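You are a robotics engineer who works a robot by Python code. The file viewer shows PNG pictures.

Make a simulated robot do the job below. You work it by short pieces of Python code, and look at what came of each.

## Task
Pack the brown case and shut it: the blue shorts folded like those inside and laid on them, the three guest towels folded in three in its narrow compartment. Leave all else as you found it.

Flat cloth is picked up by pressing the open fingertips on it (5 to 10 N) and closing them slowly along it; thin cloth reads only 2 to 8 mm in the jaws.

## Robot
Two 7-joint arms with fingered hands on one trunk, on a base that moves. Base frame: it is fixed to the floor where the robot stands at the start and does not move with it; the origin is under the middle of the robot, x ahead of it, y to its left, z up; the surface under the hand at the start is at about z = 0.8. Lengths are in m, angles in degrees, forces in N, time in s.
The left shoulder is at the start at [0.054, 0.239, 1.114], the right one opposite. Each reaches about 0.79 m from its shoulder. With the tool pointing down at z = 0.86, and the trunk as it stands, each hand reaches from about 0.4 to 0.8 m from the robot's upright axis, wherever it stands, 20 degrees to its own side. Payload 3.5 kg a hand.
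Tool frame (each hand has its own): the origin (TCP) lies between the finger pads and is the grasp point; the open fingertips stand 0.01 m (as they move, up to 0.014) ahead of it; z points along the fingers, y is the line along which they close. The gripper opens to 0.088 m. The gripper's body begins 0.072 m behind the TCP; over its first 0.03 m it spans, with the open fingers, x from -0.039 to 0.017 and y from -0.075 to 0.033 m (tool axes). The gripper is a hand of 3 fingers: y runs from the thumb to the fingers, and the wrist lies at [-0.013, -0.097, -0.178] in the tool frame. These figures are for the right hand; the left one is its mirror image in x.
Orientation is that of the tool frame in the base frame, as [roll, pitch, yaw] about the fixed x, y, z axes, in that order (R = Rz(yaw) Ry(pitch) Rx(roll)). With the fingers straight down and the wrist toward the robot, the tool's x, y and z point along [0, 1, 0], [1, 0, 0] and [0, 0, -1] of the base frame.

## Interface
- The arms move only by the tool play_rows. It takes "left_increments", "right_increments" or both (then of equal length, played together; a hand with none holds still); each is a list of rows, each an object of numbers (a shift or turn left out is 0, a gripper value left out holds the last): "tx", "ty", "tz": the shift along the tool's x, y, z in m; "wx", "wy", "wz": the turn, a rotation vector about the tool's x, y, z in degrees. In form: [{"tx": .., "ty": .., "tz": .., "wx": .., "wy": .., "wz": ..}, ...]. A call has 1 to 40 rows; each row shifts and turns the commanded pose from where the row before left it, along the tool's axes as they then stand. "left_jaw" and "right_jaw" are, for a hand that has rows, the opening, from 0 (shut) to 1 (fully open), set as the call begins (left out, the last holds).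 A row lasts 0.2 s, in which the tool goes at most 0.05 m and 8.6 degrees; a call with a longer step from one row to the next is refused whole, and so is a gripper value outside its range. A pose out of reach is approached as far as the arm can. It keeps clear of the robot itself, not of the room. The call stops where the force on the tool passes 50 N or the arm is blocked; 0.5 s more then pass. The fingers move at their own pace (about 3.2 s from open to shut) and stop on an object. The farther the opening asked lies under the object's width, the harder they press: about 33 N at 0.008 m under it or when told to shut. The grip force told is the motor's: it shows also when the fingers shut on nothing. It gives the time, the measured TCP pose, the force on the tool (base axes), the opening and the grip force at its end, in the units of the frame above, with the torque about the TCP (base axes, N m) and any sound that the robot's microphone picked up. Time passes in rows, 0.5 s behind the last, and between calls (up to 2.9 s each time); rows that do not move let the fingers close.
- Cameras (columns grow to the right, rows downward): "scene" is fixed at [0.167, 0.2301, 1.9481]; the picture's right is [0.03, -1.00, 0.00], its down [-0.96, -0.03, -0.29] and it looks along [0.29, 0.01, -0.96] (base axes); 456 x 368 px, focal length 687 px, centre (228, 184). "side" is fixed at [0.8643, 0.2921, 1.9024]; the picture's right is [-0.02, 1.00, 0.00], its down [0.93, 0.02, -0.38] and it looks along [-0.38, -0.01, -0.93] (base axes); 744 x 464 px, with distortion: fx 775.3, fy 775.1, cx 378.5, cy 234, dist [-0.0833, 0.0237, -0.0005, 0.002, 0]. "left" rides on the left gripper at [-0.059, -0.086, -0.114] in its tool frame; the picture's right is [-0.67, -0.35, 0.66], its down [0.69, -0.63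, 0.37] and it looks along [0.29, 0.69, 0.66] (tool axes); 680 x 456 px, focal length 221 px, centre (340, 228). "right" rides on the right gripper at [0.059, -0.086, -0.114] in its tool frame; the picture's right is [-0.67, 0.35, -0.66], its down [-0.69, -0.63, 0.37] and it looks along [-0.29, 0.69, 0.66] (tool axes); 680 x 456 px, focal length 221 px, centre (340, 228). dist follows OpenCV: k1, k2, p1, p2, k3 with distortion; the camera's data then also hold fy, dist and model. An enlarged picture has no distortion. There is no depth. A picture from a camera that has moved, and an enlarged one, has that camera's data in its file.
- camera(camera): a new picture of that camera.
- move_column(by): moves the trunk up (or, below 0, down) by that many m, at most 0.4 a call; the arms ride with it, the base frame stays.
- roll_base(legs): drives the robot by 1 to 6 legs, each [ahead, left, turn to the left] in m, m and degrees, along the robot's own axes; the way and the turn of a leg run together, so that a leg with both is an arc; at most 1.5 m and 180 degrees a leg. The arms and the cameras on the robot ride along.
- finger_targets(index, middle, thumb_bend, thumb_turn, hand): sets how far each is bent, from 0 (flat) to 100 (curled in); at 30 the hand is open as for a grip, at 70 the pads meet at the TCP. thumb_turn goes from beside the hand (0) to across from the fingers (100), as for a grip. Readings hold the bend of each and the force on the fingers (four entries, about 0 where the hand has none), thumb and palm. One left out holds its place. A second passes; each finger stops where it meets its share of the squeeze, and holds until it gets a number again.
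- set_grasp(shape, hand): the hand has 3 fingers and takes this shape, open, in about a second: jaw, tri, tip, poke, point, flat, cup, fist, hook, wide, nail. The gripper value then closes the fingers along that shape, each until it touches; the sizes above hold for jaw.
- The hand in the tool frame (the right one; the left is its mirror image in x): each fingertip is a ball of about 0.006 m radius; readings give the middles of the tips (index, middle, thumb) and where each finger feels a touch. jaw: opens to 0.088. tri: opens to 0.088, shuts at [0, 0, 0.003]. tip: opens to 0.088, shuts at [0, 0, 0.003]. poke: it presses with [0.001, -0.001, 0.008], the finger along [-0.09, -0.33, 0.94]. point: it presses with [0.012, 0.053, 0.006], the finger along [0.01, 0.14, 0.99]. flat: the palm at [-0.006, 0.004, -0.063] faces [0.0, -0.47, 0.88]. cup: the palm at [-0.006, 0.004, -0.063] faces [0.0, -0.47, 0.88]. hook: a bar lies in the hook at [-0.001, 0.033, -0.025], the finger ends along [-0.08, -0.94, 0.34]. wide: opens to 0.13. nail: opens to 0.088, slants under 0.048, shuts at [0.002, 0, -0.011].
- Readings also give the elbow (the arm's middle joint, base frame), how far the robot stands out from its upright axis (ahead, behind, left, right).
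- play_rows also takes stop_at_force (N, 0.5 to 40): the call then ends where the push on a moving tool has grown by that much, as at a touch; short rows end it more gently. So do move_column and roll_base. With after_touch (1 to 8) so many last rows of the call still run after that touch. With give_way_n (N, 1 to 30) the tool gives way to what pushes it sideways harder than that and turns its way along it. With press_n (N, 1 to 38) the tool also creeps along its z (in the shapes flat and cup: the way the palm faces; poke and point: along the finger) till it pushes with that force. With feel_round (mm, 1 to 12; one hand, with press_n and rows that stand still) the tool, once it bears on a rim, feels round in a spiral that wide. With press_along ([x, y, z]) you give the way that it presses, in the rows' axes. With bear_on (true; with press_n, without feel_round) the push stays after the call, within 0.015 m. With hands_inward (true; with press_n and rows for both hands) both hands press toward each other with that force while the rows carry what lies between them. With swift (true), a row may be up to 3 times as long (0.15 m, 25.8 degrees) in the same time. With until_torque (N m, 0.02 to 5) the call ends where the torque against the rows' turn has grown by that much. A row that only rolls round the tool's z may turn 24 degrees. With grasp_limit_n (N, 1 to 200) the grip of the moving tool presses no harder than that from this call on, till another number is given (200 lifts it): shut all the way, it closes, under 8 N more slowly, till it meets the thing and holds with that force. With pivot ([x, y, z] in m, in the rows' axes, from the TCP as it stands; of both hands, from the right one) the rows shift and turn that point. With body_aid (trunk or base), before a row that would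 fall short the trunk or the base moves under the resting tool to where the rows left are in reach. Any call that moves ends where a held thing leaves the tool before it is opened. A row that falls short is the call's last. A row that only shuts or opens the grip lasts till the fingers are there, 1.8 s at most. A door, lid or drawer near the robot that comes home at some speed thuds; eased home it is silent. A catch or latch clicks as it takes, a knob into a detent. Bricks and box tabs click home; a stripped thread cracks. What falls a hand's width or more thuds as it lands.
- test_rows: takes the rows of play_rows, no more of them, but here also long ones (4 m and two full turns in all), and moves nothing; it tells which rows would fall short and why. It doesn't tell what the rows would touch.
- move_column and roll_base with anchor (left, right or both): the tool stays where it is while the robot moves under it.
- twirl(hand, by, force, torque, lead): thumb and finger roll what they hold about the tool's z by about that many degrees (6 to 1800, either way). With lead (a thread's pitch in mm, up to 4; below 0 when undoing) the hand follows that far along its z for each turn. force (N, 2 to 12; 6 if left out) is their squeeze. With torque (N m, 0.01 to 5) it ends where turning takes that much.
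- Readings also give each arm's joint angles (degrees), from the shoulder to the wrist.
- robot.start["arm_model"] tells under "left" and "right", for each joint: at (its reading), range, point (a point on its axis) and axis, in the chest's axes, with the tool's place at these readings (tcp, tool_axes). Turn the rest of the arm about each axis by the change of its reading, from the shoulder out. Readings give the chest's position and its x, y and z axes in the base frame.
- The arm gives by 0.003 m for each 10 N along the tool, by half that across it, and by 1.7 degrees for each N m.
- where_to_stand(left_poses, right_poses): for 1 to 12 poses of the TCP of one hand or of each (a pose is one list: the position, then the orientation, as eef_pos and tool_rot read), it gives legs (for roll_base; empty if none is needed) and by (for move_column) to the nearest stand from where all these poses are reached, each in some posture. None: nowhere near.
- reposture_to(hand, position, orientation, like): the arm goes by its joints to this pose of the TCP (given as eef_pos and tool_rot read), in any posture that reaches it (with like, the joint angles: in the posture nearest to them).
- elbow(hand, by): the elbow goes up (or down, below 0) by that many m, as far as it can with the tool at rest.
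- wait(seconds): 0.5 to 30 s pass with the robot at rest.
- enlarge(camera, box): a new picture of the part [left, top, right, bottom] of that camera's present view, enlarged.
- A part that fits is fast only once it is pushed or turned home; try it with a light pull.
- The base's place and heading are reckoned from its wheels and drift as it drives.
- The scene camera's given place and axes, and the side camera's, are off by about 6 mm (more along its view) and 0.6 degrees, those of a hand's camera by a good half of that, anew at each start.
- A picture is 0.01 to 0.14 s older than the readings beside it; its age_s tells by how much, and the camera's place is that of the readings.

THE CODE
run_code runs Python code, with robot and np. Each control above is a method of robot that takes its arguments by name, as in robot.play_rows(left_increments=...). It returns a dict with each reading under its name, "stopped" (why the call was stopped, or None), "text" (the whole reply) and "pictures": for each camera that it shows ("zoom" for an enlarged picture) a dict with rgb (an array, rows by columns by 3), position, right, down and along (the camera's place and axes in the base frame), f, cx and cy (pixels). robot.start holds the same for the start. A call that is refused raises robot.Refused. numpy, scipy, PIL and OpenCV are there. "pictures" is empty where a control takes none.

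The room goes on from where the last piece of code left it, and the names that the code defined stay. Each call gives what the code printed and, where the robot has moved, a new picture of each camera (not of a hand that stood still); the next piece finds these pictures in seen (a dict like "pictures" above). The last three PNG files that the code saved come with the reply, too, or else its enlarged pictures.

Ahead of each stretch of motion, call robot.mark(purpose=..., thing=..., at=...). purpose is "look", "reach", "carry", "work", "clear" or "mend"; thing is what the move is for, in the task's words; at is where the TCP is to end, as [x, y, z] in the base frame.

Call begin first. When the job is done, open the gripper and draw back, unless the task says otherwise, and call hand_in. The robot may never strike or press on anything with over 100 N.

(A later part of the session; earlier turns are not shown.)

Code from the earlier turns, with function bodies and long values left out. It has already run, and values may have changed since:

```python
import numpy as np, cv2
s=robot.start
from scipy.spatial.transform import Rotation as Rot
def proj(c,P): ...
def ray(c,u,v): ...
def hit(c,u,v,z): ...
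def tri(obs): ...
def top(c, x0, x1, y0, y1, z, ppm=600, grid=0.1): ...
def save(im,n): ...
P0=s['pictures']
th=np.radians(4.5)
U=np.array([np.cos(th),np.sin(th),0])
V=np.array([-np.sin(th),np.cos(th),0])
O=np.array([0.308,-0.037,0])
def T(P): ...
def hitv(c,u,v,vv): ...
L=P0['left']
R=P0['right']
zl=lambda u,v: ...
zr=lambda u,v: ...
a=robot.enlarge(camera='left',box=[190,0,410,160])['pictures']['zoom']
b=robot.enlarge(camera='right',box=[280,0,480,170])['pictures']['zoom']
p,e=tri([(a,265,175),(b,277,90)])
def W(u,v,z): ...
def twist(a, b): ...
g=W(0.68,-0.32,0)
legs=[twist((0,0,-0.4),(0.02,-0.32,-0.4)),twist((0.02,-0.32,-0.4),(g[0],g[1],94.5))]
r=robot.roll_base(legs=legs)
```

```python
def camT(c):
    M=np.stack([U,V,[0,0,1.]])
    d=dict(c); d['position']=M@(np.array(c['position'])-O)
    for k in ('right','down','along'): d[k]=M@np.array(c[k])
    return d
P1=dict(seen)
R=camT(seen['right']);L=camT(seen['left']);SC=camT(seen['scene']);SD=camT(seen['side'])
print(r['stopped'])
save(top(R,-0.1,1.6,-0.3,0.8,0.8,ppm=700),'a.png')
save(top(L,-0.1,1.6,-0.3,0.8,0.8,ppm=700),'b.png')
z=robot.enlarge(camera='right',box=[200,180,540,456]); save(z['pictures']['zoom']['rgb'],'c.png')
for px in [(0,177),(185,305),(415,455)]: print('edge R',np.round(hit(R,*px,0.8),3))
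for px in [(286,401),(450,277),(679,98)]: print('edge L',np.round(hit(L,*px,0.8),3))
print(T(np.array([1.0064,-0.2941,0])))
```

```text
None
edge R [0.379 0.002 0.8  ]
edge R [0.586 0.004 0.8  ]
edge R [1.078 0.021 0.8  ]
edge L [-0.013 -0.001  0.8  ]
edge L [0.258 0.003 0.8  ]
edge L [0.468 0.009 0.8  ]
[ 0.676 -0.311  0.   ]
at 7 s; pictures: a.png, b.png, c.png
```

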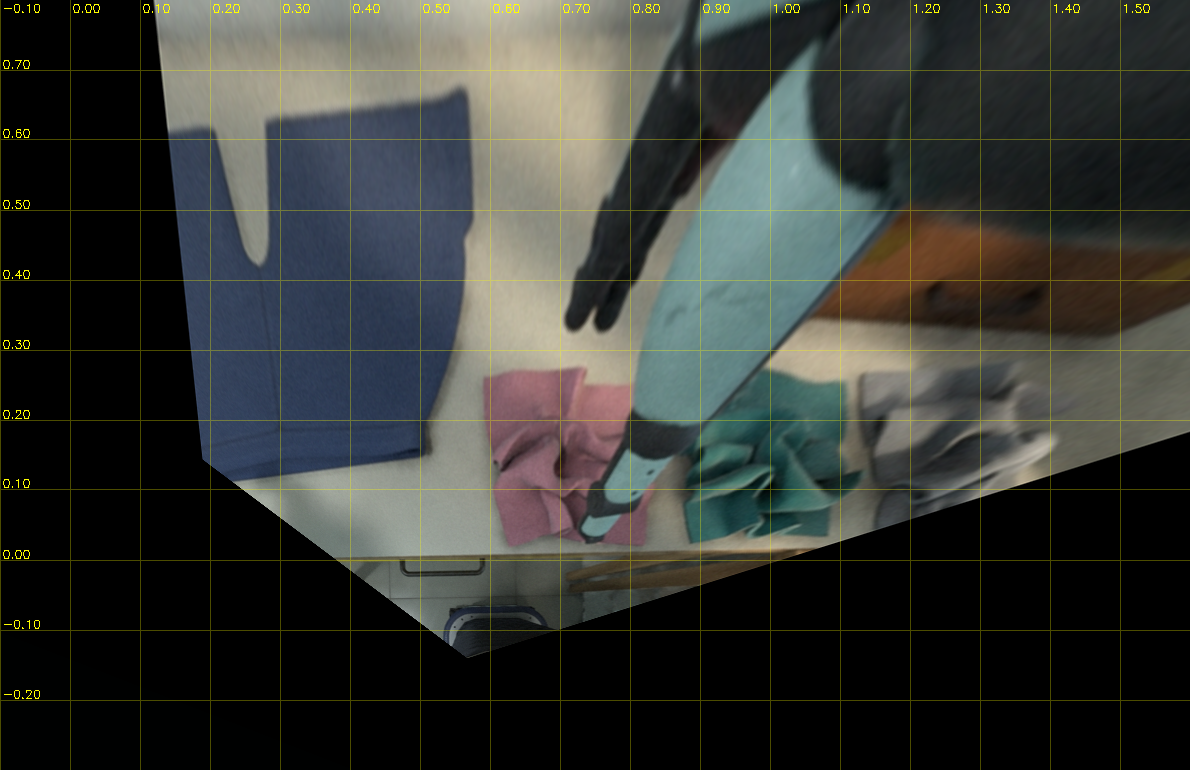

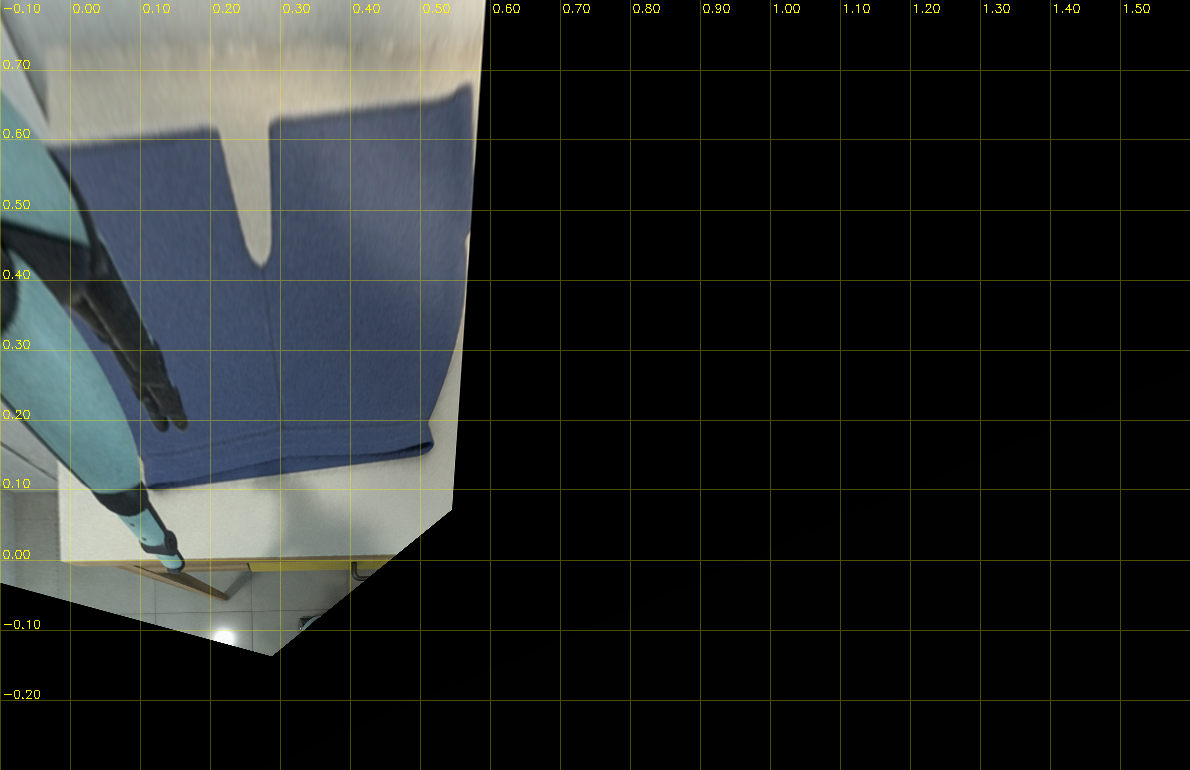

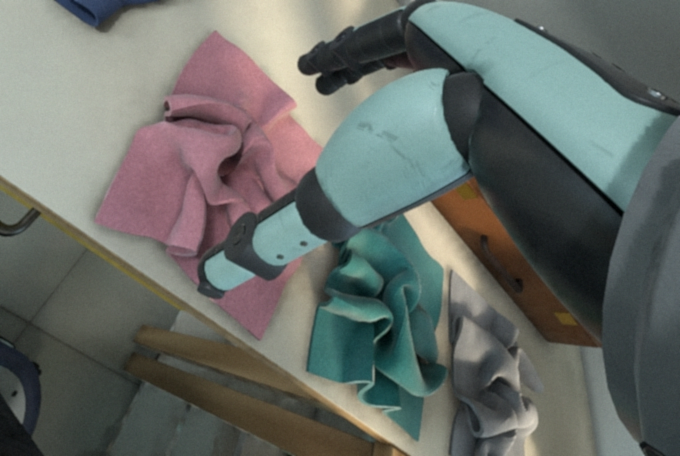

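```python
import time
from scipy.optimize import least_squares
AM=s['arm_model']
def Mt(): return np.stack([U,V,[0,0,1.]])
def toT(P): return Mt()@(np.asarray(P,float)-O)
def toW(p): return Mt().T@np.asarray(p,float)+O
def Rrpy(a): return Rot.from_euler('xyz',a,degrees=True).as_matrix()
ST={'r':r}
def upd(r):
    ST['r']=r; return r
def pose(h,r=None):
    r=r or ST['r']
    return toT(r[h+'_eef_pos']), Mt()@Rrpy(r[h+'_tool_rot'])
def chest(r=None):
    r=r or ST['r']
    return toT(r['chest position']), Mt()@np.array(r['chest axes']).T
def fk(h,q,ch=None):
    m=AM[h]; cp,cR=ch or chest()
    Rr=np.eye(3);t=np.zeros(3);pts=[]
    for i in range(7):
        p=np.array(m['point'][i]);a=np.array(m['axis'][i]);a=a/np.linalg.norm(a)
        pts.append(Rr@p+t)
        Ri=Rot.from_rotvec(a*np.radians(q[i]-m['at'][i])).as_matrix()
        t=t+Rr@(p-Ri@p);Rr=Rr@Ri
    tcp=Rr@np.array(m['tcp'])+t; Rt=Rr@np.array(m['tool_axes']).T
    return cp+cR@tcp, cR@Rt, np.array([cp+cR@p for p in pts])
for h in('left','right'):
    p,Rm,pts=fk(h,r[h+'_joint angles']);print(h,p,pose(h)[0],np.round(Rm-pose(h)[1],3).max());print(np.round(pts,3))
def ik(h,p,Rm,q0=None,ch=None,w=0.002,margin=3):
    rg=np.array(AM[h]['range']);lo=rg[:,0]+margin;hi=rg[:,1]-margin
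    q0=np.array(q0 if q0 is not None else ST['r'][h+'_joint angles'],float)
    def f(q):
        a,b,_=fk(h,q,ch)
        return np.concatenate([(a-p)*10,Rot.from_matrix(b@Rm.T).as_rotvec()*2,w*np.radians(q-q0)])
    s_=least_squares(f,np.clip(q0,lo+.1,hi-.1),bounds=(lo,hi),max_nfev=60)
    e=f(s_.x);return s_.x,np.linalg.norm(e[:3])/10,np.degrees(np.linalg.norm(e[3:6])/2)
def ori(az=90,tilt=0,roll=0):
    # az: heading of tool y (deg from +u) with fingers down; tilt: fingers swung toward az; roll: about the tool z
    a=np.radians(az);y=np.array([np.cos(a),np.sin(a),0]);z=np.array([0,0,-1.]);x=np.cross(y,z)
    R0=np.stack([x,y,z],1)
    return R0@Rot.from_euler('x',-tilt,degrees=True).as_matrix()@Rot.from_euler('z',roll,degrees=True).as_matrix()
print(np.round(ori(90,45),2), np.round(pose('right')[1],2))
print(chest())
def rpyW(Rm): return [float(x) for x in Rot.from_matrix(Mt().T@Rm).as_euler('xyz',degrees=True)]
def poseW(p,Rm): return [float(x) for x in toW(p)]+rpyW(Rm)
def rows_from(p0,R0,seq):
    rows=[]
    for p,Rm in seq:
        d=R0.T@(p-p0);w=Rot.from_matrix(R0.T@Rm).as_rotvec(degrees=True)
        rows.append(dict(tx=float(d[0]),ty=float(d[1]),tz=float(d[2]),wx=float(w[0]),wy=float(w[1]),wz=float(w[2])))
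        p0,R0=p,Rm
    return rows
for pz in [([1.2,0.3,0.92],ori(80,70)),([1.2,0.5,0.9],ori(80,0)),([1.2,0.66,1.2],ori(80,90))]:
    print(robot.test_rows(right_increments=rows_from(*pose('right'),[(np.array(pz[0]),pz[1])]))['text'])
    print(robot.where_to_stand(right_poses=[poseW(*pz)])['text'])
```

```text
left [0.22369903 0.00204546 0.92451094] [0.22237298 0.00366411 0.9217    ] 0.002
[[ 0.503 -0.251  1.108]
 [ 0.436 -0.263  1.114]
 [ 0.359 -0.303  1.09 ]
 [ 0.164 -0.371  1.038]
 [ 0.161 -0.277  1.056]
 [ 0.213 -0.095  1.102]
 [ 0.212 -0.062  1.058]]
right [0.62975786 0.02605382 1.02708358] [0.62781085 0.027728   1.0249    ] 0.004
[[ 0.849 -0.244  1.109]
 [ 0.906 -0.223  1.137]
 [ 0.911 -0.146  1.184]
 [ 0.896  0.036  1.294]
 [ 0.804  0.016  1.273]
 [ 0.644 -0.071  1.205]
 [ 0.644 -0.037  1.161]]
[[-1.    0.    0.  ]
 [ 0.    0.71  0.71]
 [ 0.    0.71 -0.71]] [[-1.   -0.02  0.  ]
 [-0.02  1.   -0.  ]
 [-0.   -0.   -1.  ]]
(array([ 0.67432688, -0.28488528,  1.1145    ]), array([[-0.01852523, -0.99978974, -0.00553787],
       [ 0.98308399, -0.01921664,  0.18199553],
       [-0.182     , -0.0021    ,  0.9833    ]]))
right hand would fall short: row 1 (row 1: joint 4 at its end (1 is at the shoulder); short by 0.53 m and 59.0 degrees; another posture of the arm reaches the last pose; with body_aid the robot looks for a place from which the rows are in reach)
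right fingertips at the last pose, as now bent (base frame): [[1.479, 0.375, 0.967], [1.493, 0.375, 0.967], [1.481, 0.34, 0.874]]
legs: []
by: -0.1
right hand would fall short: row 1 (row 1: joint 7 at its end (1 is at the shoulder); short by 0.152 m and 2.0 degrees; no clear posture reaches the last pose from here; it does with the base 0.071 m ahead and -0.071 to the left and the trunk moved by -0.15; with body_aid the robot looks for a place from which the rows are in reach)
right fingertips at the last pose, as now bent (base frame): [[1.466, 0.604, 0.9], [1.48, 0.604, 0.899], [1.462, 0.505, 0.901]]
legs: [[0.15, -0.075, 0.0]]
by: -0.1
right hand would fall short: row 1 (row 1: joint 3, 5 at its end (1 is at the shoulder); short by 0.538 m and 56.0 degrees; no clear posture reaches the last pose from here; it does with the base 0.2 m ahead and 0.0 to the left and the trunk moved by -0.15; with body_aid the robot looks for a place from which the rows are in reach)
right fingertips at the last pose, as now bent (base frame): [[1.45, 0.717, 1.251], [1.464, 0.716, 1.252], [1.454, 0.715, 1.152]]
legs: [[0.15, -0.075, 0.0]]
by: -0.1
at 7 s; pictures: scene, side
```

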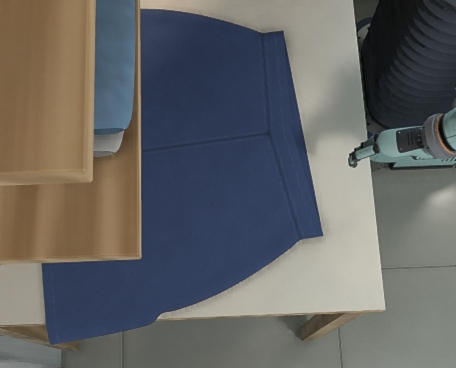

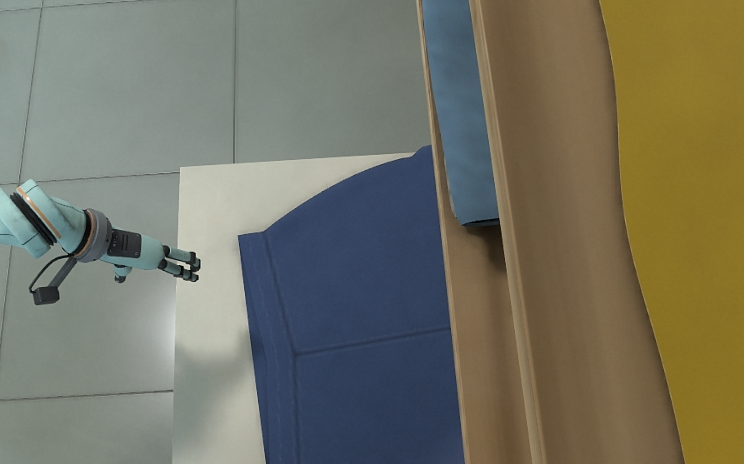

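```python
R0=camT(P0['right']);L0=camT(P0['left'])
print('legs',hit(R,247,382,0),hit(R,241,398,0),'left leg',hit(L,465,353,0),'sideboard far leg',hit(R0,362,247,0))
z1=robot.enlarge(camera='right',box=[180,330,420,456])['pictures']['zoom']; save(z1['rgb'],'a.png')
save(top(R,0.3,1.9,-0.6,0.6,0.0,ppm=600),'b.png')
print('handle',tri([(R,93,247),(L,610,170)]),tri([(R,77,260),(L,655,181)]))
for z in (0.72,0.74,0.76): print(z,hit(R,77,260,z),hit(R,168,320,z),hit(R,93,247,z),hit(R,185,310,z))
for z in (0.7,0.75,0.8): print('sideboard top edge',z,hit(R0,382,116,z),hit(R0,430,178,z),hit(R0,395,90,z))
z=robot.enlarge(camera='right',box=[410,270,550,400])['pictures']['zoom']; save(z['rgb'],'c.png')
```

```text
legs [1.03168779 0.0541598  0.        ] [ 1.04535398e+00 -3.54560739e-05  0.00000000e+00] left leg [0.03733271 0.03177769 0.        ] sideboard far leg [ 1.11896168 -0.69368873  0.        ]
handle (array([0.44943954, 0.01853817, 0.71445734]), array([0.0057, 0.0057])) (array([ 0.45450147, -0.00781856,  0.71463732]), array([0.0004, 0.0004]))
0.72 [ 0.45605007 -0.00885804  0.72      ] [ 0.58703305 -0.00792139  0.72      ] [0.45245445 0.01188553 0.72      ] [0.59425561 0.0133606  0.72      ]
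0.74 [ 0.46156617 -0.01124611  0.74      ] [ 0.58628802 -0.01035424  0.74      ] [0.45814243 0.00850589 0.74      ] [0.59316533 0.00991045 0.74      ]
0.76 [ 0.46708227 -0.01363419  0.76      ] [ 0.58554298 -0.01278709  0.76      ] [0.4638304  0.00512625 0.76      ] [0.59207504 0.0064603  0.76      ]
sideboard top edge 0.7 [ 1.28654304 -0.04201744  0.7       ] [ 1.27870209 -0.52472287  0.7       ] [ 1.8398946  -0.04256461  0.7       ]
sideboard top edge 0.75 [ 1.1351711  -0.02104014  0.75      ] [ 1.12822422 -0.44870503  0.75      ] [ 1.62542671 -0.02152491  0.75      ]
sideboard top edge 0.8 [ 9.83799172e-01 -6.28295701e-05  8.00000000e-01] [ 0.97774635 -0.3726872   0.8       ] [ 1.41095882e+00 -4.85215648e-04  8.00000000e-01]
at 7 s; pictures: a.png, b.png, c.png
```

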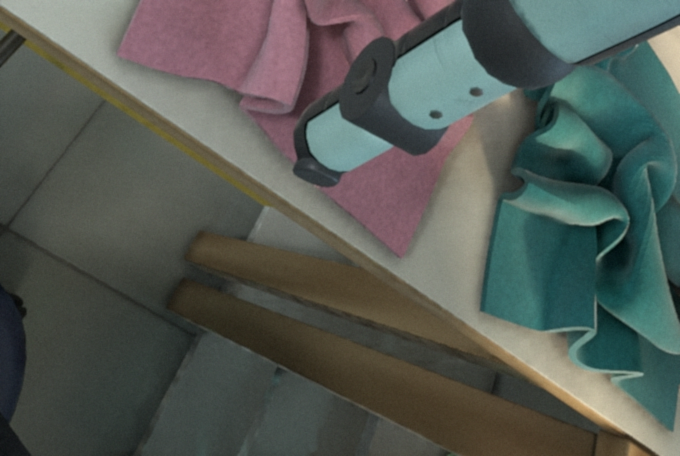

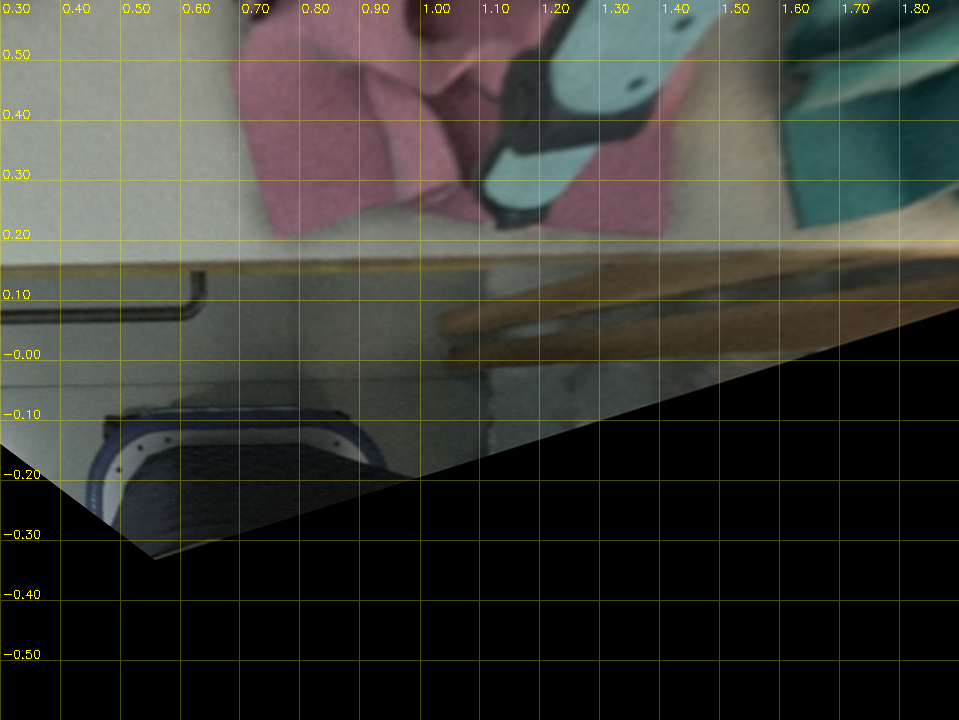

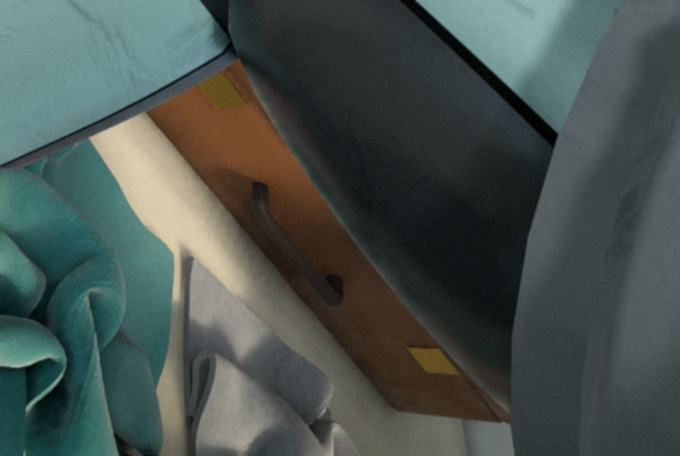

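```python
def fkfast_setup():
    for h in('left','right'):
        m=AM[h]; m['P']=np.array(m['point']);A=np.array(m['axis']);m['A']=A/np.linalg.norm(A,axis=1)[:,None]
        m['K']=np.array([[[0,-a[2],a[1]],[a[2],0,-a[0]],[-a[1],a[0],0]] for a in m['A']]);m['K2']=m['K']@m['K']
        m['q0']=np.array(m['at']);m['rg']=np.array(m['range'])
        u_,_,v_=np.linalg.svd(np.array(m['tool_axes']).T);m['Rt']=u_@v_
fkfast_setup()
def fkj(h,q,ch):
    m=AM[h];cp,cR=ch;Rr=cR.copy();t=cp.copy();pts=np.zeros((7,3));ax=np.zeros((7,3))
    d=np.radians(q-m['q0'])
    for i in range(7):
        p=m['P'][i];pts[i]=Rr@p+t;ax[i]=Rr@m['A'][i]
        Ri=np.eye(3)+np.sin(d[i])*m['K'][i]+(1-np.cos(d[i]))*m['K2'][i]
        t=t+Rr@(p-Ri@p);Rr=Rr@Ri
    tcp=Rr@np.array(m['tcp'])+t
    J=np.vstack([np.cross(ax,tcp-pts).T,ax.T])
    return tcp,Rr@m['Rt'],pts,J
def ik(h,p,Rm,q0=None,ch=None,it=60,center=0.0):
    ch=ch or chest();m=AM[h];lo=m['rg'][:,0]+2;hi=m['rg'][:,1]-2
    q=np.array(q0 if q0 is not None else ST['r'][h+'_joint angles'],float)
    Wt=np.array([1,1,1,.25,.25,.25])
    for k in range(it):
        a,b,pts,J=fkj(h,q,ch)
        e=np.concatenate([p-a,Rot.from_matrix(Rm@b.T).as_rotvec()])*Wt
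        if np.linalg.norm(e)<2e-4 and (center==0 or k>8): break
        Jw=J*Wt[:,None];free=np.ones(7)
        for _ in range(3):
            Jf=Jw*free;Ji=Jf.T@np.linalg.inv(Jf@Jf.T+2e-4*np.eye(6));dq=Ji@e
            if center and k<=6:
                g=-((q-(lo+hi)/2)/((hi-lo)/2))**3*center*free; dq=dq+g-Ji@(Jf@g)
            bad=((q<=lo+1e-6)&(dq<0))|((q>=hi-1e-6)&(dq>0))
            if not (bad&(free>0)).any():break
            free[bad]=0
        dq=np.degrees(dq);mx=np.abs(dq).max()
        if mx>15:dq*=15/mx
        q=np.clip(q+dq,lo,hi)
    a,b,pts,J=fkj(h,q,ch)
    return q,np.linalg.norm(p-a),np.degrees(np.linalg.norm(Rot.from_matrix(Rm@b.T).as_rotvec())),pts
def sols(h,p,Rm,ch=None,n=30,seed=0):
    rng=np.random.default_rng(seed);rg=AM[h]['rg'];out=[]
    for i in range(n):
        q,e,ea,pts=ik(h,np.array(p,float),Rm,rng.uniform(rg[:,0],rg[:,1]),ch,center=0.3)
        if e<0.002 and ea<1 and not any(np.abs(q-o[0]).max()<20 for o in out): out.append((q,pts[3],np.minimum(q-rg[:,0],rg[:,1]-q).min()))
    return sorted(out,key=lambda o:-o[2])
np.set_printoptions(precision=3,suppress=True,linewidth=150)
t0=time.time()
for p,o in [([1.0,0.12,1.1],ori(75,50)),([1.0,0.2,1.0],ori(75,0)),([1.1,0.25,0.95],ori(75,70)),([0.9,0.2,0.82],ori(90,0)),([0.9,0.2,0.82],ori(180,0)),([0.9,0.2,0.82],ori(0,0)),([1.1,0.25,0.95],ori(75,70,90)),([1.1,0.25,0.95],ori(75,70,-90))]:
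    print(p)
    for q,el,mg in sols('right',p,o)[:5]: print('  ',np.round(q),el,round(mg))
print(time.time()-t0)
```

```text
[1.0, 0.12, 1.1]
[1.0, 0.2, 1.0]
   [  44.   62.   -5.  119.   98. -133.   99.] [ 1.151 -0.067  1.014] 25
   [ 132.   93. -123.  121. -129.   68. -123.] [ 1.161 -0.112  1.256] 23
   [  57.   86.  -32.  120. -147.  100. -146.] [ 1.187 -0.097  1.129] 17
   [-21. 139.  24. 114.  96. -48.  89.] [ 1.107 -0.123  1.308] 8
   [ 148.   88. -144.  120.   87.  -59.   95.] [ 1.142 -0.112  1.289] 3
[1.1, 0.25, 0.95]
   [   6.   34.    8.  111.  115.   27. -100.] [ 1.087 -0.226  0.86 ] 33
   [  6.  30.  10. 112. -49. -22.  86.] [ 1.07  -0.225  0.848] 32
   [ 10.  16.  21. 112.  -8. -11.  29.] [ 1.004 -0.21   0.821] 32
   [ 14.  74. -29. 112. -37. -71. 141.] [ 1.197 -0.182  1.013] 31
   [ 38.  86. -63. 113. 103.  89. -74.] [ 1.201 -0.137  1.083] 31
[0.9, 0.2, 0.82]
   [  26.   10.    3.  117.   44. -117.   48.] [ 0.954 -0.126  0.829] 27
   [  29.  -10.   18.  117.   30. -116.   26.] [ 0.854 -0.125  0.833] 13
   [ 30. -11.  18. 117. 132. 116. 128.] [ 0.852 -0.125  0.834] 12
   [ 111.   65. -130.  119. -161.   51.  -80.] [1.083 0.013 1.21 ] 3
   [ 121.   56. -145.  118.   37.  -44.  140.] [1.04  0.027 1.244] 2
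[0.9, 0.2, 0.82]
   [ 55.  63. -48.  88. -96.  79.  94.] [ 1.134 -0.038  1.028] 56
   [  43.   49.  -23.   88. -122.  101.   87.] [ 1.104 -0.051  0.957] 42
   [ 51.  60. -41.  88. 127. -83. -39.] [ 1.13  -0.042  1.01 ] 37
   [  40.   31.   -0.   87.  116. -129.  -19.] [ 1.039 -0.054  0.899] 35
   [ 107.   63. -131.   88.  -20.   45.   65.] [1.082 0.019 1.192] 16
[0.9, 0.2, 0.82]
   [  97.   48. -104.   95. -139.  115.  -59.] [1.018 0.062 1.141] 25
   [ 118.   36. -136.   94. -103.   83.  -44.] [0.941 0.067 1.22 ] 11
   [  85.   49.  -87.   95. -159.  133.  -72.] [1.038 0.052 1.093] 5
   [  45.  -20.   19.   93.   59.  141. -167.] [ 0.789 -0.075  0.882] 3
   [  71.   46.  -67.   95.  128. -162. -138.] [1.045 0.035 1.032] 2
[1.1, 0.25, 0.95]
   [ 29.  53. -20. 115. 119. 125. -69.] [ 1.135 -0.112  0.94 ] 29
   [ 29.  -1.  21. 115. -26. -79. 130.] [ 0.903 -0.116  0.831] 22
   [ 118.  -16.  144.  116. -149.   29.  123.] [0.729 0.024 1.144] 3
   [114. -21. 137. 116.  34. -24. -29.] [0.717 0.014 1.116] 2
   [ 42. -21.  43. 116. -38. -56. 104.] [ 0.8   -0.089  0.869] 2
[1.1, 0.25, 0.95]
   [  2.  81.  -1. 106. -76.  13.  69.] [ 1.212 -0.211  1.057] 38
   [  4.  68.   8. 106. -96.  29.  72.] [ 1.196 -0.215  0.997] 38
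   [  4.  89.  -8. 106. -29.   5.  32.] [ 1.216 -0.203  1.095] 38
   [  7.  57.  16. 107.  95. -43. -90.] [ 1.17  -0.209  0.947] 37
   [  89.  104. -111.  109.  -90.  -25.  120.] [ 1.198 -0.16   1.192] 35
2.0416791439056396
at 7 s; pictures: none, as the robot has not moved
```

```python
def swivel(h,p,Rm,q,ch=None,n=12,step=6):
    # walk the self-motion both ways
    ch=ch or chest();out=[]
    for sg in(-1,1):
        qq=np.array(q,float);prev=None;lst=[]
        for i in range(n):
            J=fkj(h,qq,ch)[3];nv=np.linalg.svd(J)[2][-1]
            if prev is None: nv=nv*np.sign(nv[1])*sg
            else: nv=nv*np.sign(nv@prev)
            prev=nv
            qq,e,ea,pts=ik(h,np.array(p,float),Rm,qq+nv*step*2,ch)
            if e>0.002 or ea>1:break
            lst.append((np.round(qq),pts[3]))
        out=(lst[::-1] if sg<0 else out+lst)
    return out
pl=np.array([1.05,0.16,1.05]);Rl=ori(70,50)
for q,el,mg in sols('right',pl,Rl,n=40)[:8]: print('  ',np.round(q),el,round(mg))
q=ik('right',pl,Rl,[14,74,-29,112,-37,-71,141])[0]
for a in swivel('right',pl,Rl,q): print(*a)
```

```text
[-64. 110.  59. 142. 149.  91. -93.] [ 1.197 -0.197  1.206] 2
   [-64. 110.  59. 142.  23. -91. 141.] [ 1.197 -0.197  1.206] 2
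[-64. 110.  59. 142.  23. -91. 141.] [ 1.197 -0.197  1.206]
[-64. 110.  59. 142.  23. -91. 141.] [ 1.197 -0.197  1.206]
[-64. 110.  59. 142.  23. -91. 141.] [ 1.197 -0.197  1.206]
[-64. 110.  59. 142.  23. -91. 141.] [ 1.197 -0.197  1.206]
[-64. 110.  59. 142.  23. -91. 141.] [ 1.197 -0.197  1.206]
[-64. 110.  59. 142.  23. -91. 141.] [ 1.197 -0.197  1.206]
[-64. 110.  59. 142.  23. -91. 141.] [ 1.197 -0.197  1.206]
[-64. 110.  59. 142.  23. -91. 141.] [ 1.197 -0.197  1.206]
[-64. 110.  59. 142.  23. -91. 141.] [ 1.197 -0.197  1.206]
[-64. 110.  59. 142.  23. -91. 141.] [ 1.197 -0.197  1.206]
[-64. 110.  59. 142.  23. -91. 141.] [ 1.197 -0.197  1.206]
[-64. 110.  59. 142.  23. -91. 141.] [ 1.197 -0.197  1.206]
[-64. 110.  59. 142.  23. -91. 141.] [ 1.197 -0.197  1.206]
[-64. 110.  59. 142.  23. -91. 141.] [ 1.197 -0.197  1.206]
[-64. 110.  59. 142.  23. -91. 141.] [ 1.197 -0.197  1.206]
[-64. 110.  59. 142.  23. -91. 141.] [ 1.197 -0.197  1.206]
[-64. 110.  59. 142.  23. -91. 141.] [ 1.197 -0.197  1.206]
[-64. 110.  59. 142.  23. -91. 141.] [ 1.197 -0.197  1.206]
[-64. 110.  59. 142.  23. -91. 141.] [ 1.197 -0.197  1.206]
[-64. 110.  59. 142.  23. -91. 141.] [ 1.197 -0.197  1.206]
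[-64. 110.  59. 142.  23. -91. 141.] [ 1.197 -0.197  1.206]
[-64. 110.  59. 142.  23. -91. 141.] [ 1.197 -0.197  1.206]
[-64. 110.  59. 142.  23. -91. 141.] [ 1.197 -0.197  1.206]
[-64. 110.  59. 142.  23. -91. 141.] [ 1.197 -0.197  1.206]
at 7 s; pictures: none, as the robot has not moved
```

```python
for pl,Rl in [(np.array([1.14,0.21,1.02]),ori(70,45)),(np.array([1.14,0.21,1.0]),ori(80,60))]:
    for q,el,mg in sols('right',pl,Rl,n=40)[:8]: print('  ',np.round(q),el,round(mg))
    q=ik('right',pl,Rl,[14,74,-29,112,-37,-71,141])[0]
    for a in swivel('right',pl,Rl,q,n=8): print(*a)
```

```text
[ -5.  80.  15. 126.  22. -63.  95.] [ 1.214 -0.233  1.058] 18
   [  5.  57.  20. 127.  29. -67.  66.] [ 1.172 -0.219  0.949] 17
   [ 18.  30.  31. 127.  36. -76.  35.] [ 1.073 -0.165  0.86 ] 17
   [ 19. 116. -32. 127.  11. -63. 143.] [ 1.19  -0.197  1.23 ] 17
   [ 37.   5.  49. 128.  39. -87.   4.] [ 0.94  -0.078  0.851] 16
   [ 115.  114. -127.  129.    7.  -62.  133.] [ 1.202 -0.209  1.2  ] 15
   [ 73. 114. -84. 129.   9. -63. 136.] [ 1.199 -0.204  1.211] 15
   [ 35. 115. -47. 128. 156.  63. -74.] [ 1.194 -0.2    1.222] 8
[ 70. 114. -82. 129.   9. -63. 137.] [ 1.199 -0.204  1.212]
[ 62. 114. -74. 129.  10. -63. 137.] [ 1.198 -0.203  1.214]
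[ 53. 114. -65. 129.  10. -63. 138.] [ 1.197 -0.203  1.216]
[ 45. 114. -57. 129.  10. -63. 139.] [ 1.196 -0.202  1.218]
[ 36. 115. -48. 128.  11. -63. 140.] [ 1.194 -0.2    1.221]
[ 28. 115. -40. 128.  11. -63. 141.] [ 1.192 -0.199  1.225]
[ 19. 116. -32. 127.  11. -63. 143.] [ 1.19  -0.197  1.23 ]
[ 11. 118. -25. 127.  11. -64. 145.] [ 1.185 -0.193  1.239]
[ -4. 126. -15. 126.   9. -65. 157.] [ 1.163 -0.175  1.27 ]
[ -9. 132. -14. 126.   8. -66. 165.] [ 1.143 -0.161  1.29 ]
[-11. 136. -14. 125.   8. -67. 170.] [ 1.131 -0.152  1.301]
[-11. 136. -14. 125.   8. -67. 170.] [ 1.131 -0.152  1.301]
[-11. 136. -14. 125.   8. -67. 170.] [ 1.131 -0.152  1.301]
[-11. 136. -14. 125.   8. -67. 170.] [ 1.131 -0.152  1.301]
[-11. 136. -14. 125.   8. -67. 170.] [ 1.131 -0.152  1.301]
[-11. 136. -14. 125.   8. -67. 170.] [ 1.131 -0.152  1.301]
   [-10.  67.  13. 121. 140.  37. -94.] [ 1.197 -0.268  1.   ] 23
   [-10.  66.  13. 121. -20. -36. 103.] [ 1.195 -0.268  0.996] 23
   [ -3.  47.  21. 121.   7. -29.  57.] [ 1.144 -0.262  0.911] 23
   [  8.  25.  33. 122.  42. -38.   8.] [ 1.057 -0.22   0.842] 22
   [ 25.   5.  51. 123.  60. -60. -20.] [ 0.951 -0.14   0.824] 21
   [ 36. 110. -63. 123. 116.  71. -54.] [ 1.203 -0.192  1.192] 21
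   [  68.   -9.   96.  123.   69. -100.  -43.] [0.838 0.01  0.938] 14
   [-15. 104.  -6. 120. -25. -66. 158.] [ 1.21  -0.21   1.168] 14
[ -9.  63.  15. 121. -17. -34.  97.] [ 1.189 -0.269  0.981]
[-11.  68.  13. 121. -21. -37. 106.] [ 1.198 -0.267  1.003]
[-12.  73.  11. 120. -25. -41. 115.] [ 1.206 -0.264  1.027]
[-14.  79.   8. 120. -27. -45. 124.] [ 1.213 -0.258  1.054]
[-15.  84.   6. 120. -28. -49. 133.] [ 1.217 -0.25   1.082]
[-17.  91.   3. 120. -28. -54. 142.] [ 1.218 -0.239  1.11 ]
[-17.  97.   0. 120. -27. -60. 150.] [ 1.216 -0.226  1.138]
[-16. 102.  -4. 120. -26. -65. 156.] [ 1.212 -0.213  1.162]
[ -5. 108. -20. 121. -24. -69. 163.] [ 1.205 -0.198  1.184]
[  4. 109. -28. 121. -24. -70. 164.] [ 1.204 -0.196  1.187]
[ 12. 109. -37. 122. -24. -71. 164.] [ 1.204 -0.194  1.189]
[ 20. 109. -46. 122. -24. -71. 165.] [ 1.203 -0.193  1.191]
[ 28. 110. -54. 123. -24. -71. 165.] [ 1.203 -0.192  1.192]
[ 37. 110. -63. 123. -25. -71. 165.] [ 1.203 -0.192  1.193]
[ 45. 110. -71. 123. -25. -71. 165.] [ 1.203 -0.191  1.193]
[ 53. 110. -80. 123. -26. -72. 165.] [ 1.203 -0.191  1.194]
at 7 s; pictures: none, as the robot has not moved
```

```python
pl=np.array([1.14,0.20,1.04]);Rl=ori(70,42)
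qa=np.array(ST['r']['right_joint angles'])
for like in ([0,68,18,127,26,-65,80],[0,68,18,127,150,65,-94]):
    qb,e,ea,pts=ik('right',pl,Rl,like);print(np.round(qb),e,ea,pts[3])
    for t in np.linspace(0,1,9):
        a,b,pts,_=fkj('right',qa+(qb-qa)*t,chest());print('  ',a,b[:,2],pts[3],pts[5])
```

```text
[ -2.  72.  22. 128.  36. -69.  80.] 9.175710293302354e-06 0.00288122834742486 [ 1.206 -0.231  1.024]
   [0.63  0.026 1.027] [ 0.  0. -1.] [0.896 0.036 1.294] [ 0.644 -0.071  1.205]
   [ 0.587 -0.036  1.033] [-0.439 -0.482 -0.758] [0.943 0.065 1.225] [ 0.673 -0.035  1.216]
   [ 0.564 -0.057  1.102] [-0.78  -0.606 -0.154] [0.992 0.069 1.155] [0.718 0.008 1.216]
   [ 0.583 -0.009  1.191] [-0.864 -0.251  0.437] [1.042 0.05  1.09 ] [0.777 0.048 1.201]
   [0.657 0.089 1.246] [-0.663  0.351  0.661] [1.089 0.008 1.037] [0.846 0.074 1.175]
   [0.775 0.189 1.241] [-0.314  0.835  0.452] [ 1.131 -0.048  1.003] [0.918 0.081 1.145]
   [0.911 0.247 1.185] [0.001 1.    0.006] [ 1.165 -0.112  0.989] [0.986 0.07  1.121]
   [1.039 0.248 1.108] [ 0.178  0.882 -0.436] [ 1.19  -0.176  0.997] [1.044 0.045 1.107]
   [1.14 0.2  1.04] [ 0.229  0.629 -0.743] [ 1.206 -0.231  1.024] [1.087 0.016 1.107]
[-64. 104.  58. 125. 162.  61. -85.] 0.005590477816195918 2.4654855198260397 [ 1.204 -0.227  1.198]
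   [0.63  0.026 1.027] [ 0.  0. -1.] [0.896 0.036 1.294] [ 0.644 -0.071  1.205]
   [ 0.666 -0.075  1.025] [-0.164 -0.748 -0.643] [0.974 0.068 1.193] [ 0.697 -0.006  1.213]
   [ 0.706 -0.117  1.116] [-0.352 -0.927  0.131] [1.053 0.045 1.098] [0.781 0.056 1.19 ]
   [ 0.78  -0.071  1.221] [-0.363 -0.521  0.772] [ 1.124 -0.024  1.034] [0.883 0.087 1.145]
   [0.893 0.018 1.278] [-0.171  0.103  0.98 ] [ 1.177 -0.113  1.015] [0.982 0.078 1.105]
   [1.014 0.099 1.28 ] [0.106 0.614 0.783] [ 1.208 -0.195  1.042] [1.057 0.045 1.089]
   [1.108 0.157 1.238] [0.325 0.883 0.338] [ 1.218 -0.246  1.098] [1.097 0.015 1.094]
   [1.152 0.195 1.155] [ 0.387  0.898 -0.21 ] [ 1.214 -0.254  1.158] [1.104 0.005 1.102]
   [1.139 0.199 1.034] [ 0.238  0.659 -0.714] [ 1.204 -0.227  1.198] [1.085 0.013 1.094]
at 7 s; pictures: none, as the robot has not moved
```

```python
def mark(pu,th_,p): robot.mark(purpose=pu,thing=th_,at=[float(x) for x in toW(p)])
def brief(r,hs=('left','right')):
    print('t',r['time'],'stopped:',r['stopped'],'| base',T(np.array(list(r['robot x, y, heading'][:2])+[0]))[:2],round(r['robot x, y, heading'][2]-np.degrees(th),1))
    for h in hs:
        p,Rm=pose(h,r)
        print(' ',h,p,'z',Rm[:,2].round(2),'y',Rm[:,1].round(2),'F',(Mt()@np.array(r[h+'_force'])).round(1),'gap',r[h+'_finger_gap'],'grip',r[h+'_finger_force'],'q',np.round(r[h+'_joint angles']),'elb',toT(r[h+'_elbow']))
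    known=('time','left_','right_','trunk travel','robot x','stands out','chest')
    for l in r['text'].split('\n'):
        if not l.startswith(known): print('  >',l)
def repost(h,p,Rm,like=None):
    kw=dict(hand=h,position=[float(x) for x in toW(p)],orientation=rpyW(Rm))
    if like is not None: kw['like']=[float(x) for x in like]
    return upd(robot.reposture_to(**kw))
mark('reach','brown case',pl)
t0=time.time()
r=repost('right',pl,Rl,[0,68,18,127,30,-67,78]);brief(r);print(time.time()-t0)
```

```text
t 12.0 stopped: None | base [ 0.676 -0.311] 91.1
  left [0.224 0.004 0.923] z [ 0. -0. -1.] y [-0.02  1.   -0.  ] F [0.  0.3 0. ] gap 0.0876 grip 0.0 q [-33.  64.  48. 135.  95. -81.  41.] elb [ 0.163 -0.37   1.039]
  right [1.14  0.201 1.04 ] z [ 0.23  0.63 -0.75] y [0.25 0.7  0.67] F [-1.1  1.4  0.6] gap 0.088 grip 0.0 q [-23.  94.  29. 126.  28. -61. 106.] elb [ 1.217 -0.239  1.139]
1.7638006210327148
at 12 s; pictures: scene, right, side
```

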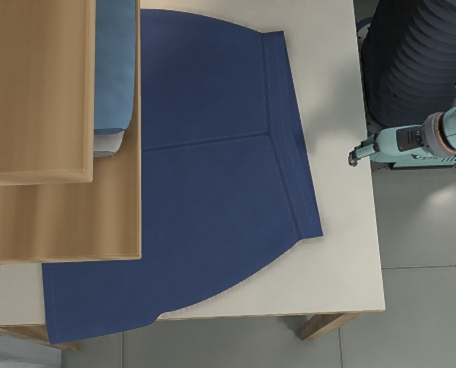

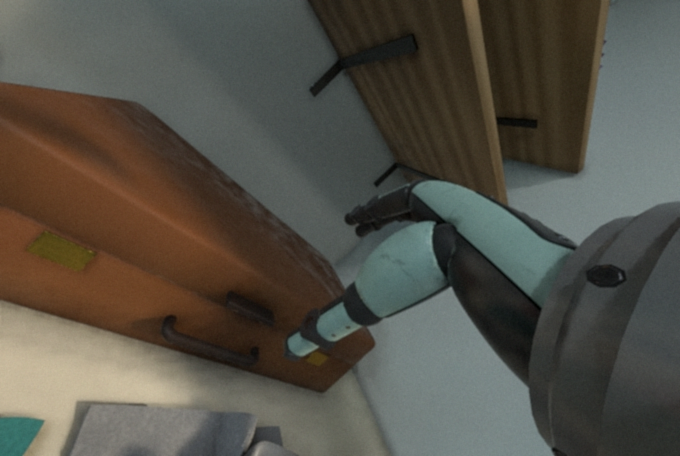

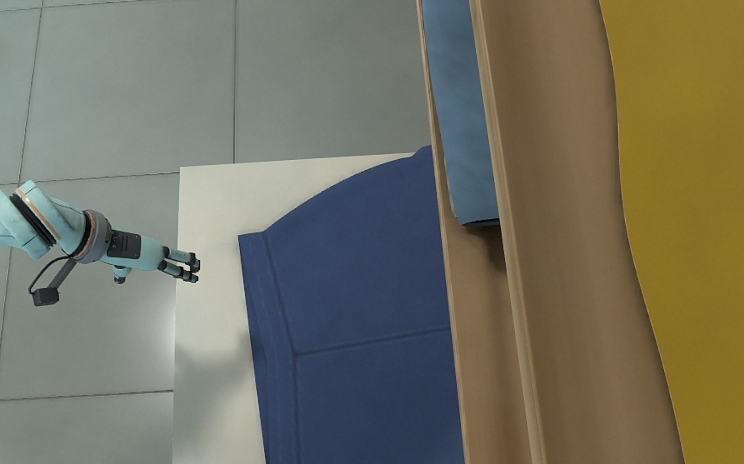

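```python
def zoom(cam,box,name=None):
    z=robot.enlarge(camera=cam,box=[int(b) for b in box])['pictures']['zoom']
    if name: save(z['rgb'],name)
    return camT(z)
def view(c,look,fov=60,W_=900,H_=650,up=(0,0,1)):
    # re-render picture c as an upright pinhole view toward point 'look'
    al=np.array(look,float)-c['position'];al/=np.linalg.norm(al)
    rt=np.cross(al,up);rt/=np.linalg.norm(rt);dn=np.cross(al,rt)
    f=W_/2/np.tan(np.radians(fov/2))
    v=dict(position=c['position'],right=rt,down=dn,along=al,f=f,cx=W_/2,cy=H_/2)
    X,Y=np.meshgrid((np.arange(W_)+.5-W_/2)/f,(np.arange(H_)+.5-H_/2)/f)
    Pp=c['position']+al+X[...,None]*rt+Y[...,None]*dn
    uv,Z=proj(c,Pp);uv[Z<0.01]=-1
    v['rgb']=cv2.remap(np.ascontiguousarray(c['rgb']),(uv[...,0]-.5).astype('f4'),(uv[...,1]-.5).astype('f4'),cv2.INTER_CUBIC)
    return v
R2=camT(seen['right'])
za=zoom('right',[140,260,350,400],'a.png')
zb=zoom('right',[0,70,400,456],'b.png')
zc=zoom('right',[0,190,135,290],'c.png')
print(R2['position'])
for n,px in [('bottom left',(0,299)),('bottom right',(324,392))]: print(n,hit(R2,*px,0.8))
for n,px in [('handle L',(168,323)),('handle R',(254,354)),('tab L',(228,298)),('tabR',(272,320)),('seam L',(0,207)),('seam',(215,305)),('top front L',(0,120)),('top right',(374,345))]:
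    for vv in (0.33,):
        d=ray(R2,*px);t=(vv-R2['position'][1])/d[1];print(n,R2['position']+t*d)
```

```text
[1.038 0.089 1.067]
bottom left [1.019 0.339 0.8  ]
bottom right [1.477 0.317 0.8  ]
handle L [1.141 0.33  0.836]
handle R [1.276 0.33  0.827]
tab L [1.173 0.33  0.897]
tabR [1.251 0.33  0.893]
seam L [0.983 0.33  0.89 ]
seam [1.168 0.33  0.881]
top front L [0.955 0.33  0.949]
top right [1.501 0.33  0.933]
at 12 s; pictures: a.png, b.png, c.png
```

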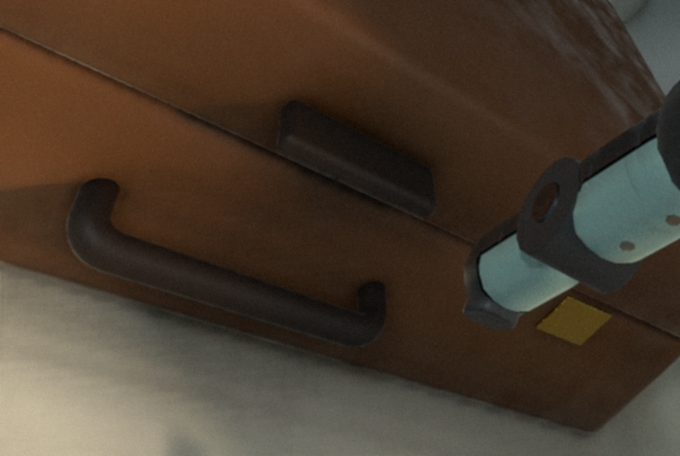

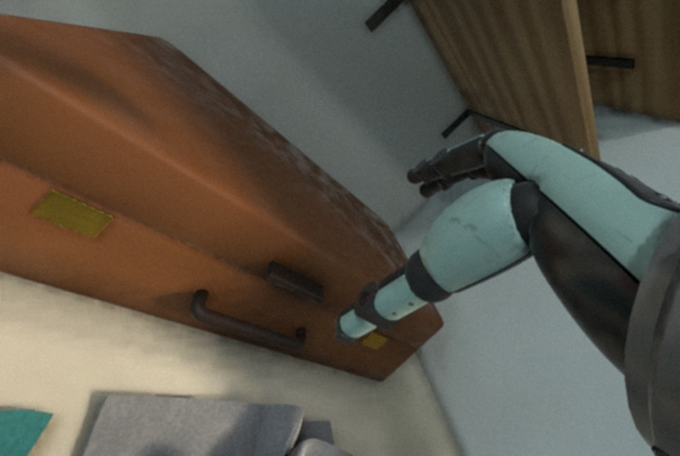

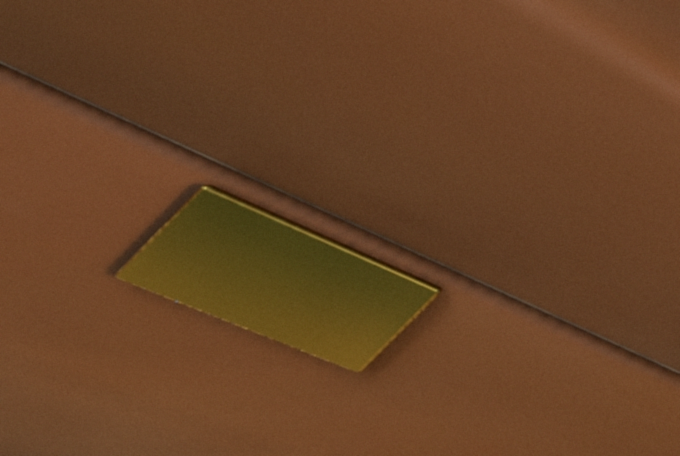

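```python
def gam(im,g=0.55): return (255*(im/255.)**g).astype('u1')
zt=zoom('right',[200,275,300,342]);save(gam(zt['rgb']),'a.png')
ca=np.radians(-2.75);CU=np.array([np.cos(ca),np.sin(ca),0]);CV=np.array([-np.sin(ca),np.cos(ca),0]);CO=np.array([0.975,0.341,0])
def toC(P): P=np.asarray(P);return np.array([(P-CO)@CU,(P-CO)@CV,P[2]])
def frC(a,b,z): return CO+a*CU+b*CV+np.array([0,0,z])
def hitp(c,u,v,P0_,n):
    d=ray(c,u,v);t=((np.array(P0_)-c['position'])@n)/(d@n);return c['position']+t*d
for n,px in [('handle L',(168,320)),('handle R',(255,350)),('seam L',(0,207)),('seam',(215,305)),('seam R',(350,365)),('top front L',(0,120)),('top right',(374,345)),('plate L',(41,230)),('plate L2',(97,252))]:
    print(n,toC(hitp(R2,*px,CO,CV)))
for z in (0.945,0.95,0.955): print('top back left',toC(hit(R2,135,101,z)),toC(hit(R2,0,84,z)),toC(hit(R2,330,262,z)))
for n,px in [('bracket',(341,64)),('bracket low',(313,93)),('b2',(397,164)),('wall/shelf',(308,0))]: print(n,hitp(R2,*px,[0,0.745,0],np.array([0,1,0])))
for n,px in [('bracket tip',(416,43)),('shelf front',(465,0)),('shelf front',(502,195))]: print(n,hit(R2,*px,1.35))
v=view(R2,[1.2,0.45,1.0],100);save(v['rgb'],'b.png')
```

```text
handle L [0.165 0.    0.837]
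handle R [ 0.293 -0.     0.838]
seam L [ 0.005 -0.     0.882]
seam [0.194 0.    0.879]
seam R [ 0.496 -0.     0.879]
top front L [-0.024 -0.     0.943]
top right [ 0.502 -0.     0.941]
plate L [0.031 0.    0.878]
plate L2 [ 0.069 -0.     0.88 ]
top back left [-0.059  0.326  0.945] [-0.055  0.048  0.945] [0.526 0.325 0.945]
top back left [-0.053  0.302  0.95 ] [-0.05   0.036  0.95 ] [0.507 0.301 0.95 ]
top back left [-0.048  0.279  0.955] [-0.044  0.024  0.955] [0.489 0.278 0.955]
bracket [1.139 0.745 1.349]
bracket low [1.141 0.745 1.245]
b2 [1.491 0.745 1.349]
wall/shelf [1.    0.745 1.355]
bracket tip [1.149 0.459 1.35 ]
shelf front [1.123 0.359 1.35 ]
shelf front [1.472 0.363 1.35 ]
at 12 s; pictures: a.png, b.png
```

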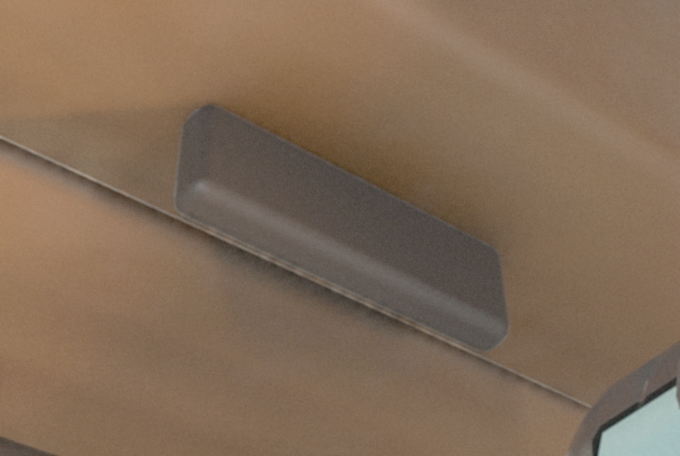

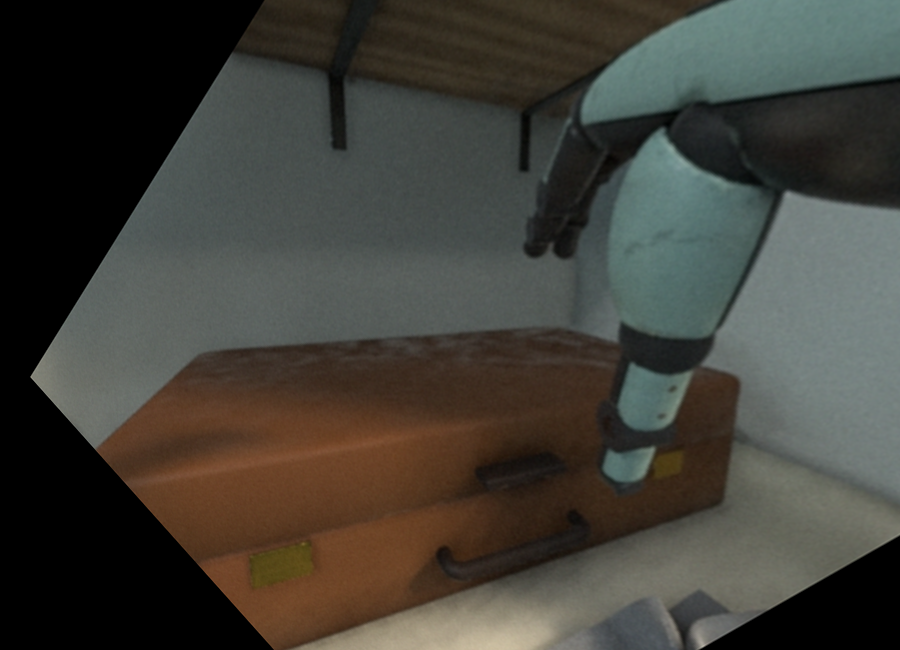

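```python
a1=toC(hitp(zt,207,104,CO,CV));a2=toC(hitp(zt,497,247,CO,CV));print(a1,a2)
zt_=(a1[2]+a2[2])/2
print(toC(hit(zt,197,186,zt_)),toC(hit(zt,505,332,zt_)))
print(toC(hitp(zt,183,125,CO,CV)))
for b in(-0.018,-0.022,-0.026): print(b,toC(hitp(zt,190,218,CO+b*CV,CV)),toC(hitp(zt,488,351,CO+b*CV,CV)))
# probing the bow of the trunk
for pz in [([1.2,0.60,1.2],ori(75,80)),([1.1,0.64,1.2],ori(75,80)),([1.0,0.64,1.2],ori(75,80)),([1.05,0.5,0.87],ori(75,0)),([1.4,0.48,0.87],ori(60,0)),([1.4,0.48,0.87],ori(60,30))]:
    print(pz[0],robot.where_to_stand(right_poses=[poseW(np.array(pz[0]),pz[1])])['text'].replace('\n',' '))
```

```text
[ 0.194 -0.     0.906] [ 0.264 -0.     0.907]
[ 0.193 -0.023  0.907] [ 0.263 -0.023  0.907]
[ 0.194 -0.     0.901]
-0.018 [ 0.199 -0.018  0.897] [ 0.268 -0.018  0.898]
-0.022 [ 0.197 -0.022  0.9  ] [ 0.264 -0.022  0.901]
-0.026 [ 0.195 -0.026  0.903] [ 0.261 -0.026  0.904]
[1.2, 0.6, 1.2] legs: [[0.15, -0.075, 0.0]] by: -0.1
[1.1, 0.64, 1.2] legs: [[0.15, -0.075, 0.0]] by: -0.1
[1.0, 0.64, 1.2] legs: [[0.075, -0.075, 0.0], [0.0, 0.0, 60.0]] by: 0.0
[1.05, 0.5, 0.87] legs: [[0.15, -0.075, 0.0]] by: -0.1
[1.4, 0.48, 0.87] legs: None by: None
[1.4, 0.48, 0.87] legs: [[0.15, -0.075, 0.0]] by: -0.1
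at 12 s; pictures: scene, side
```

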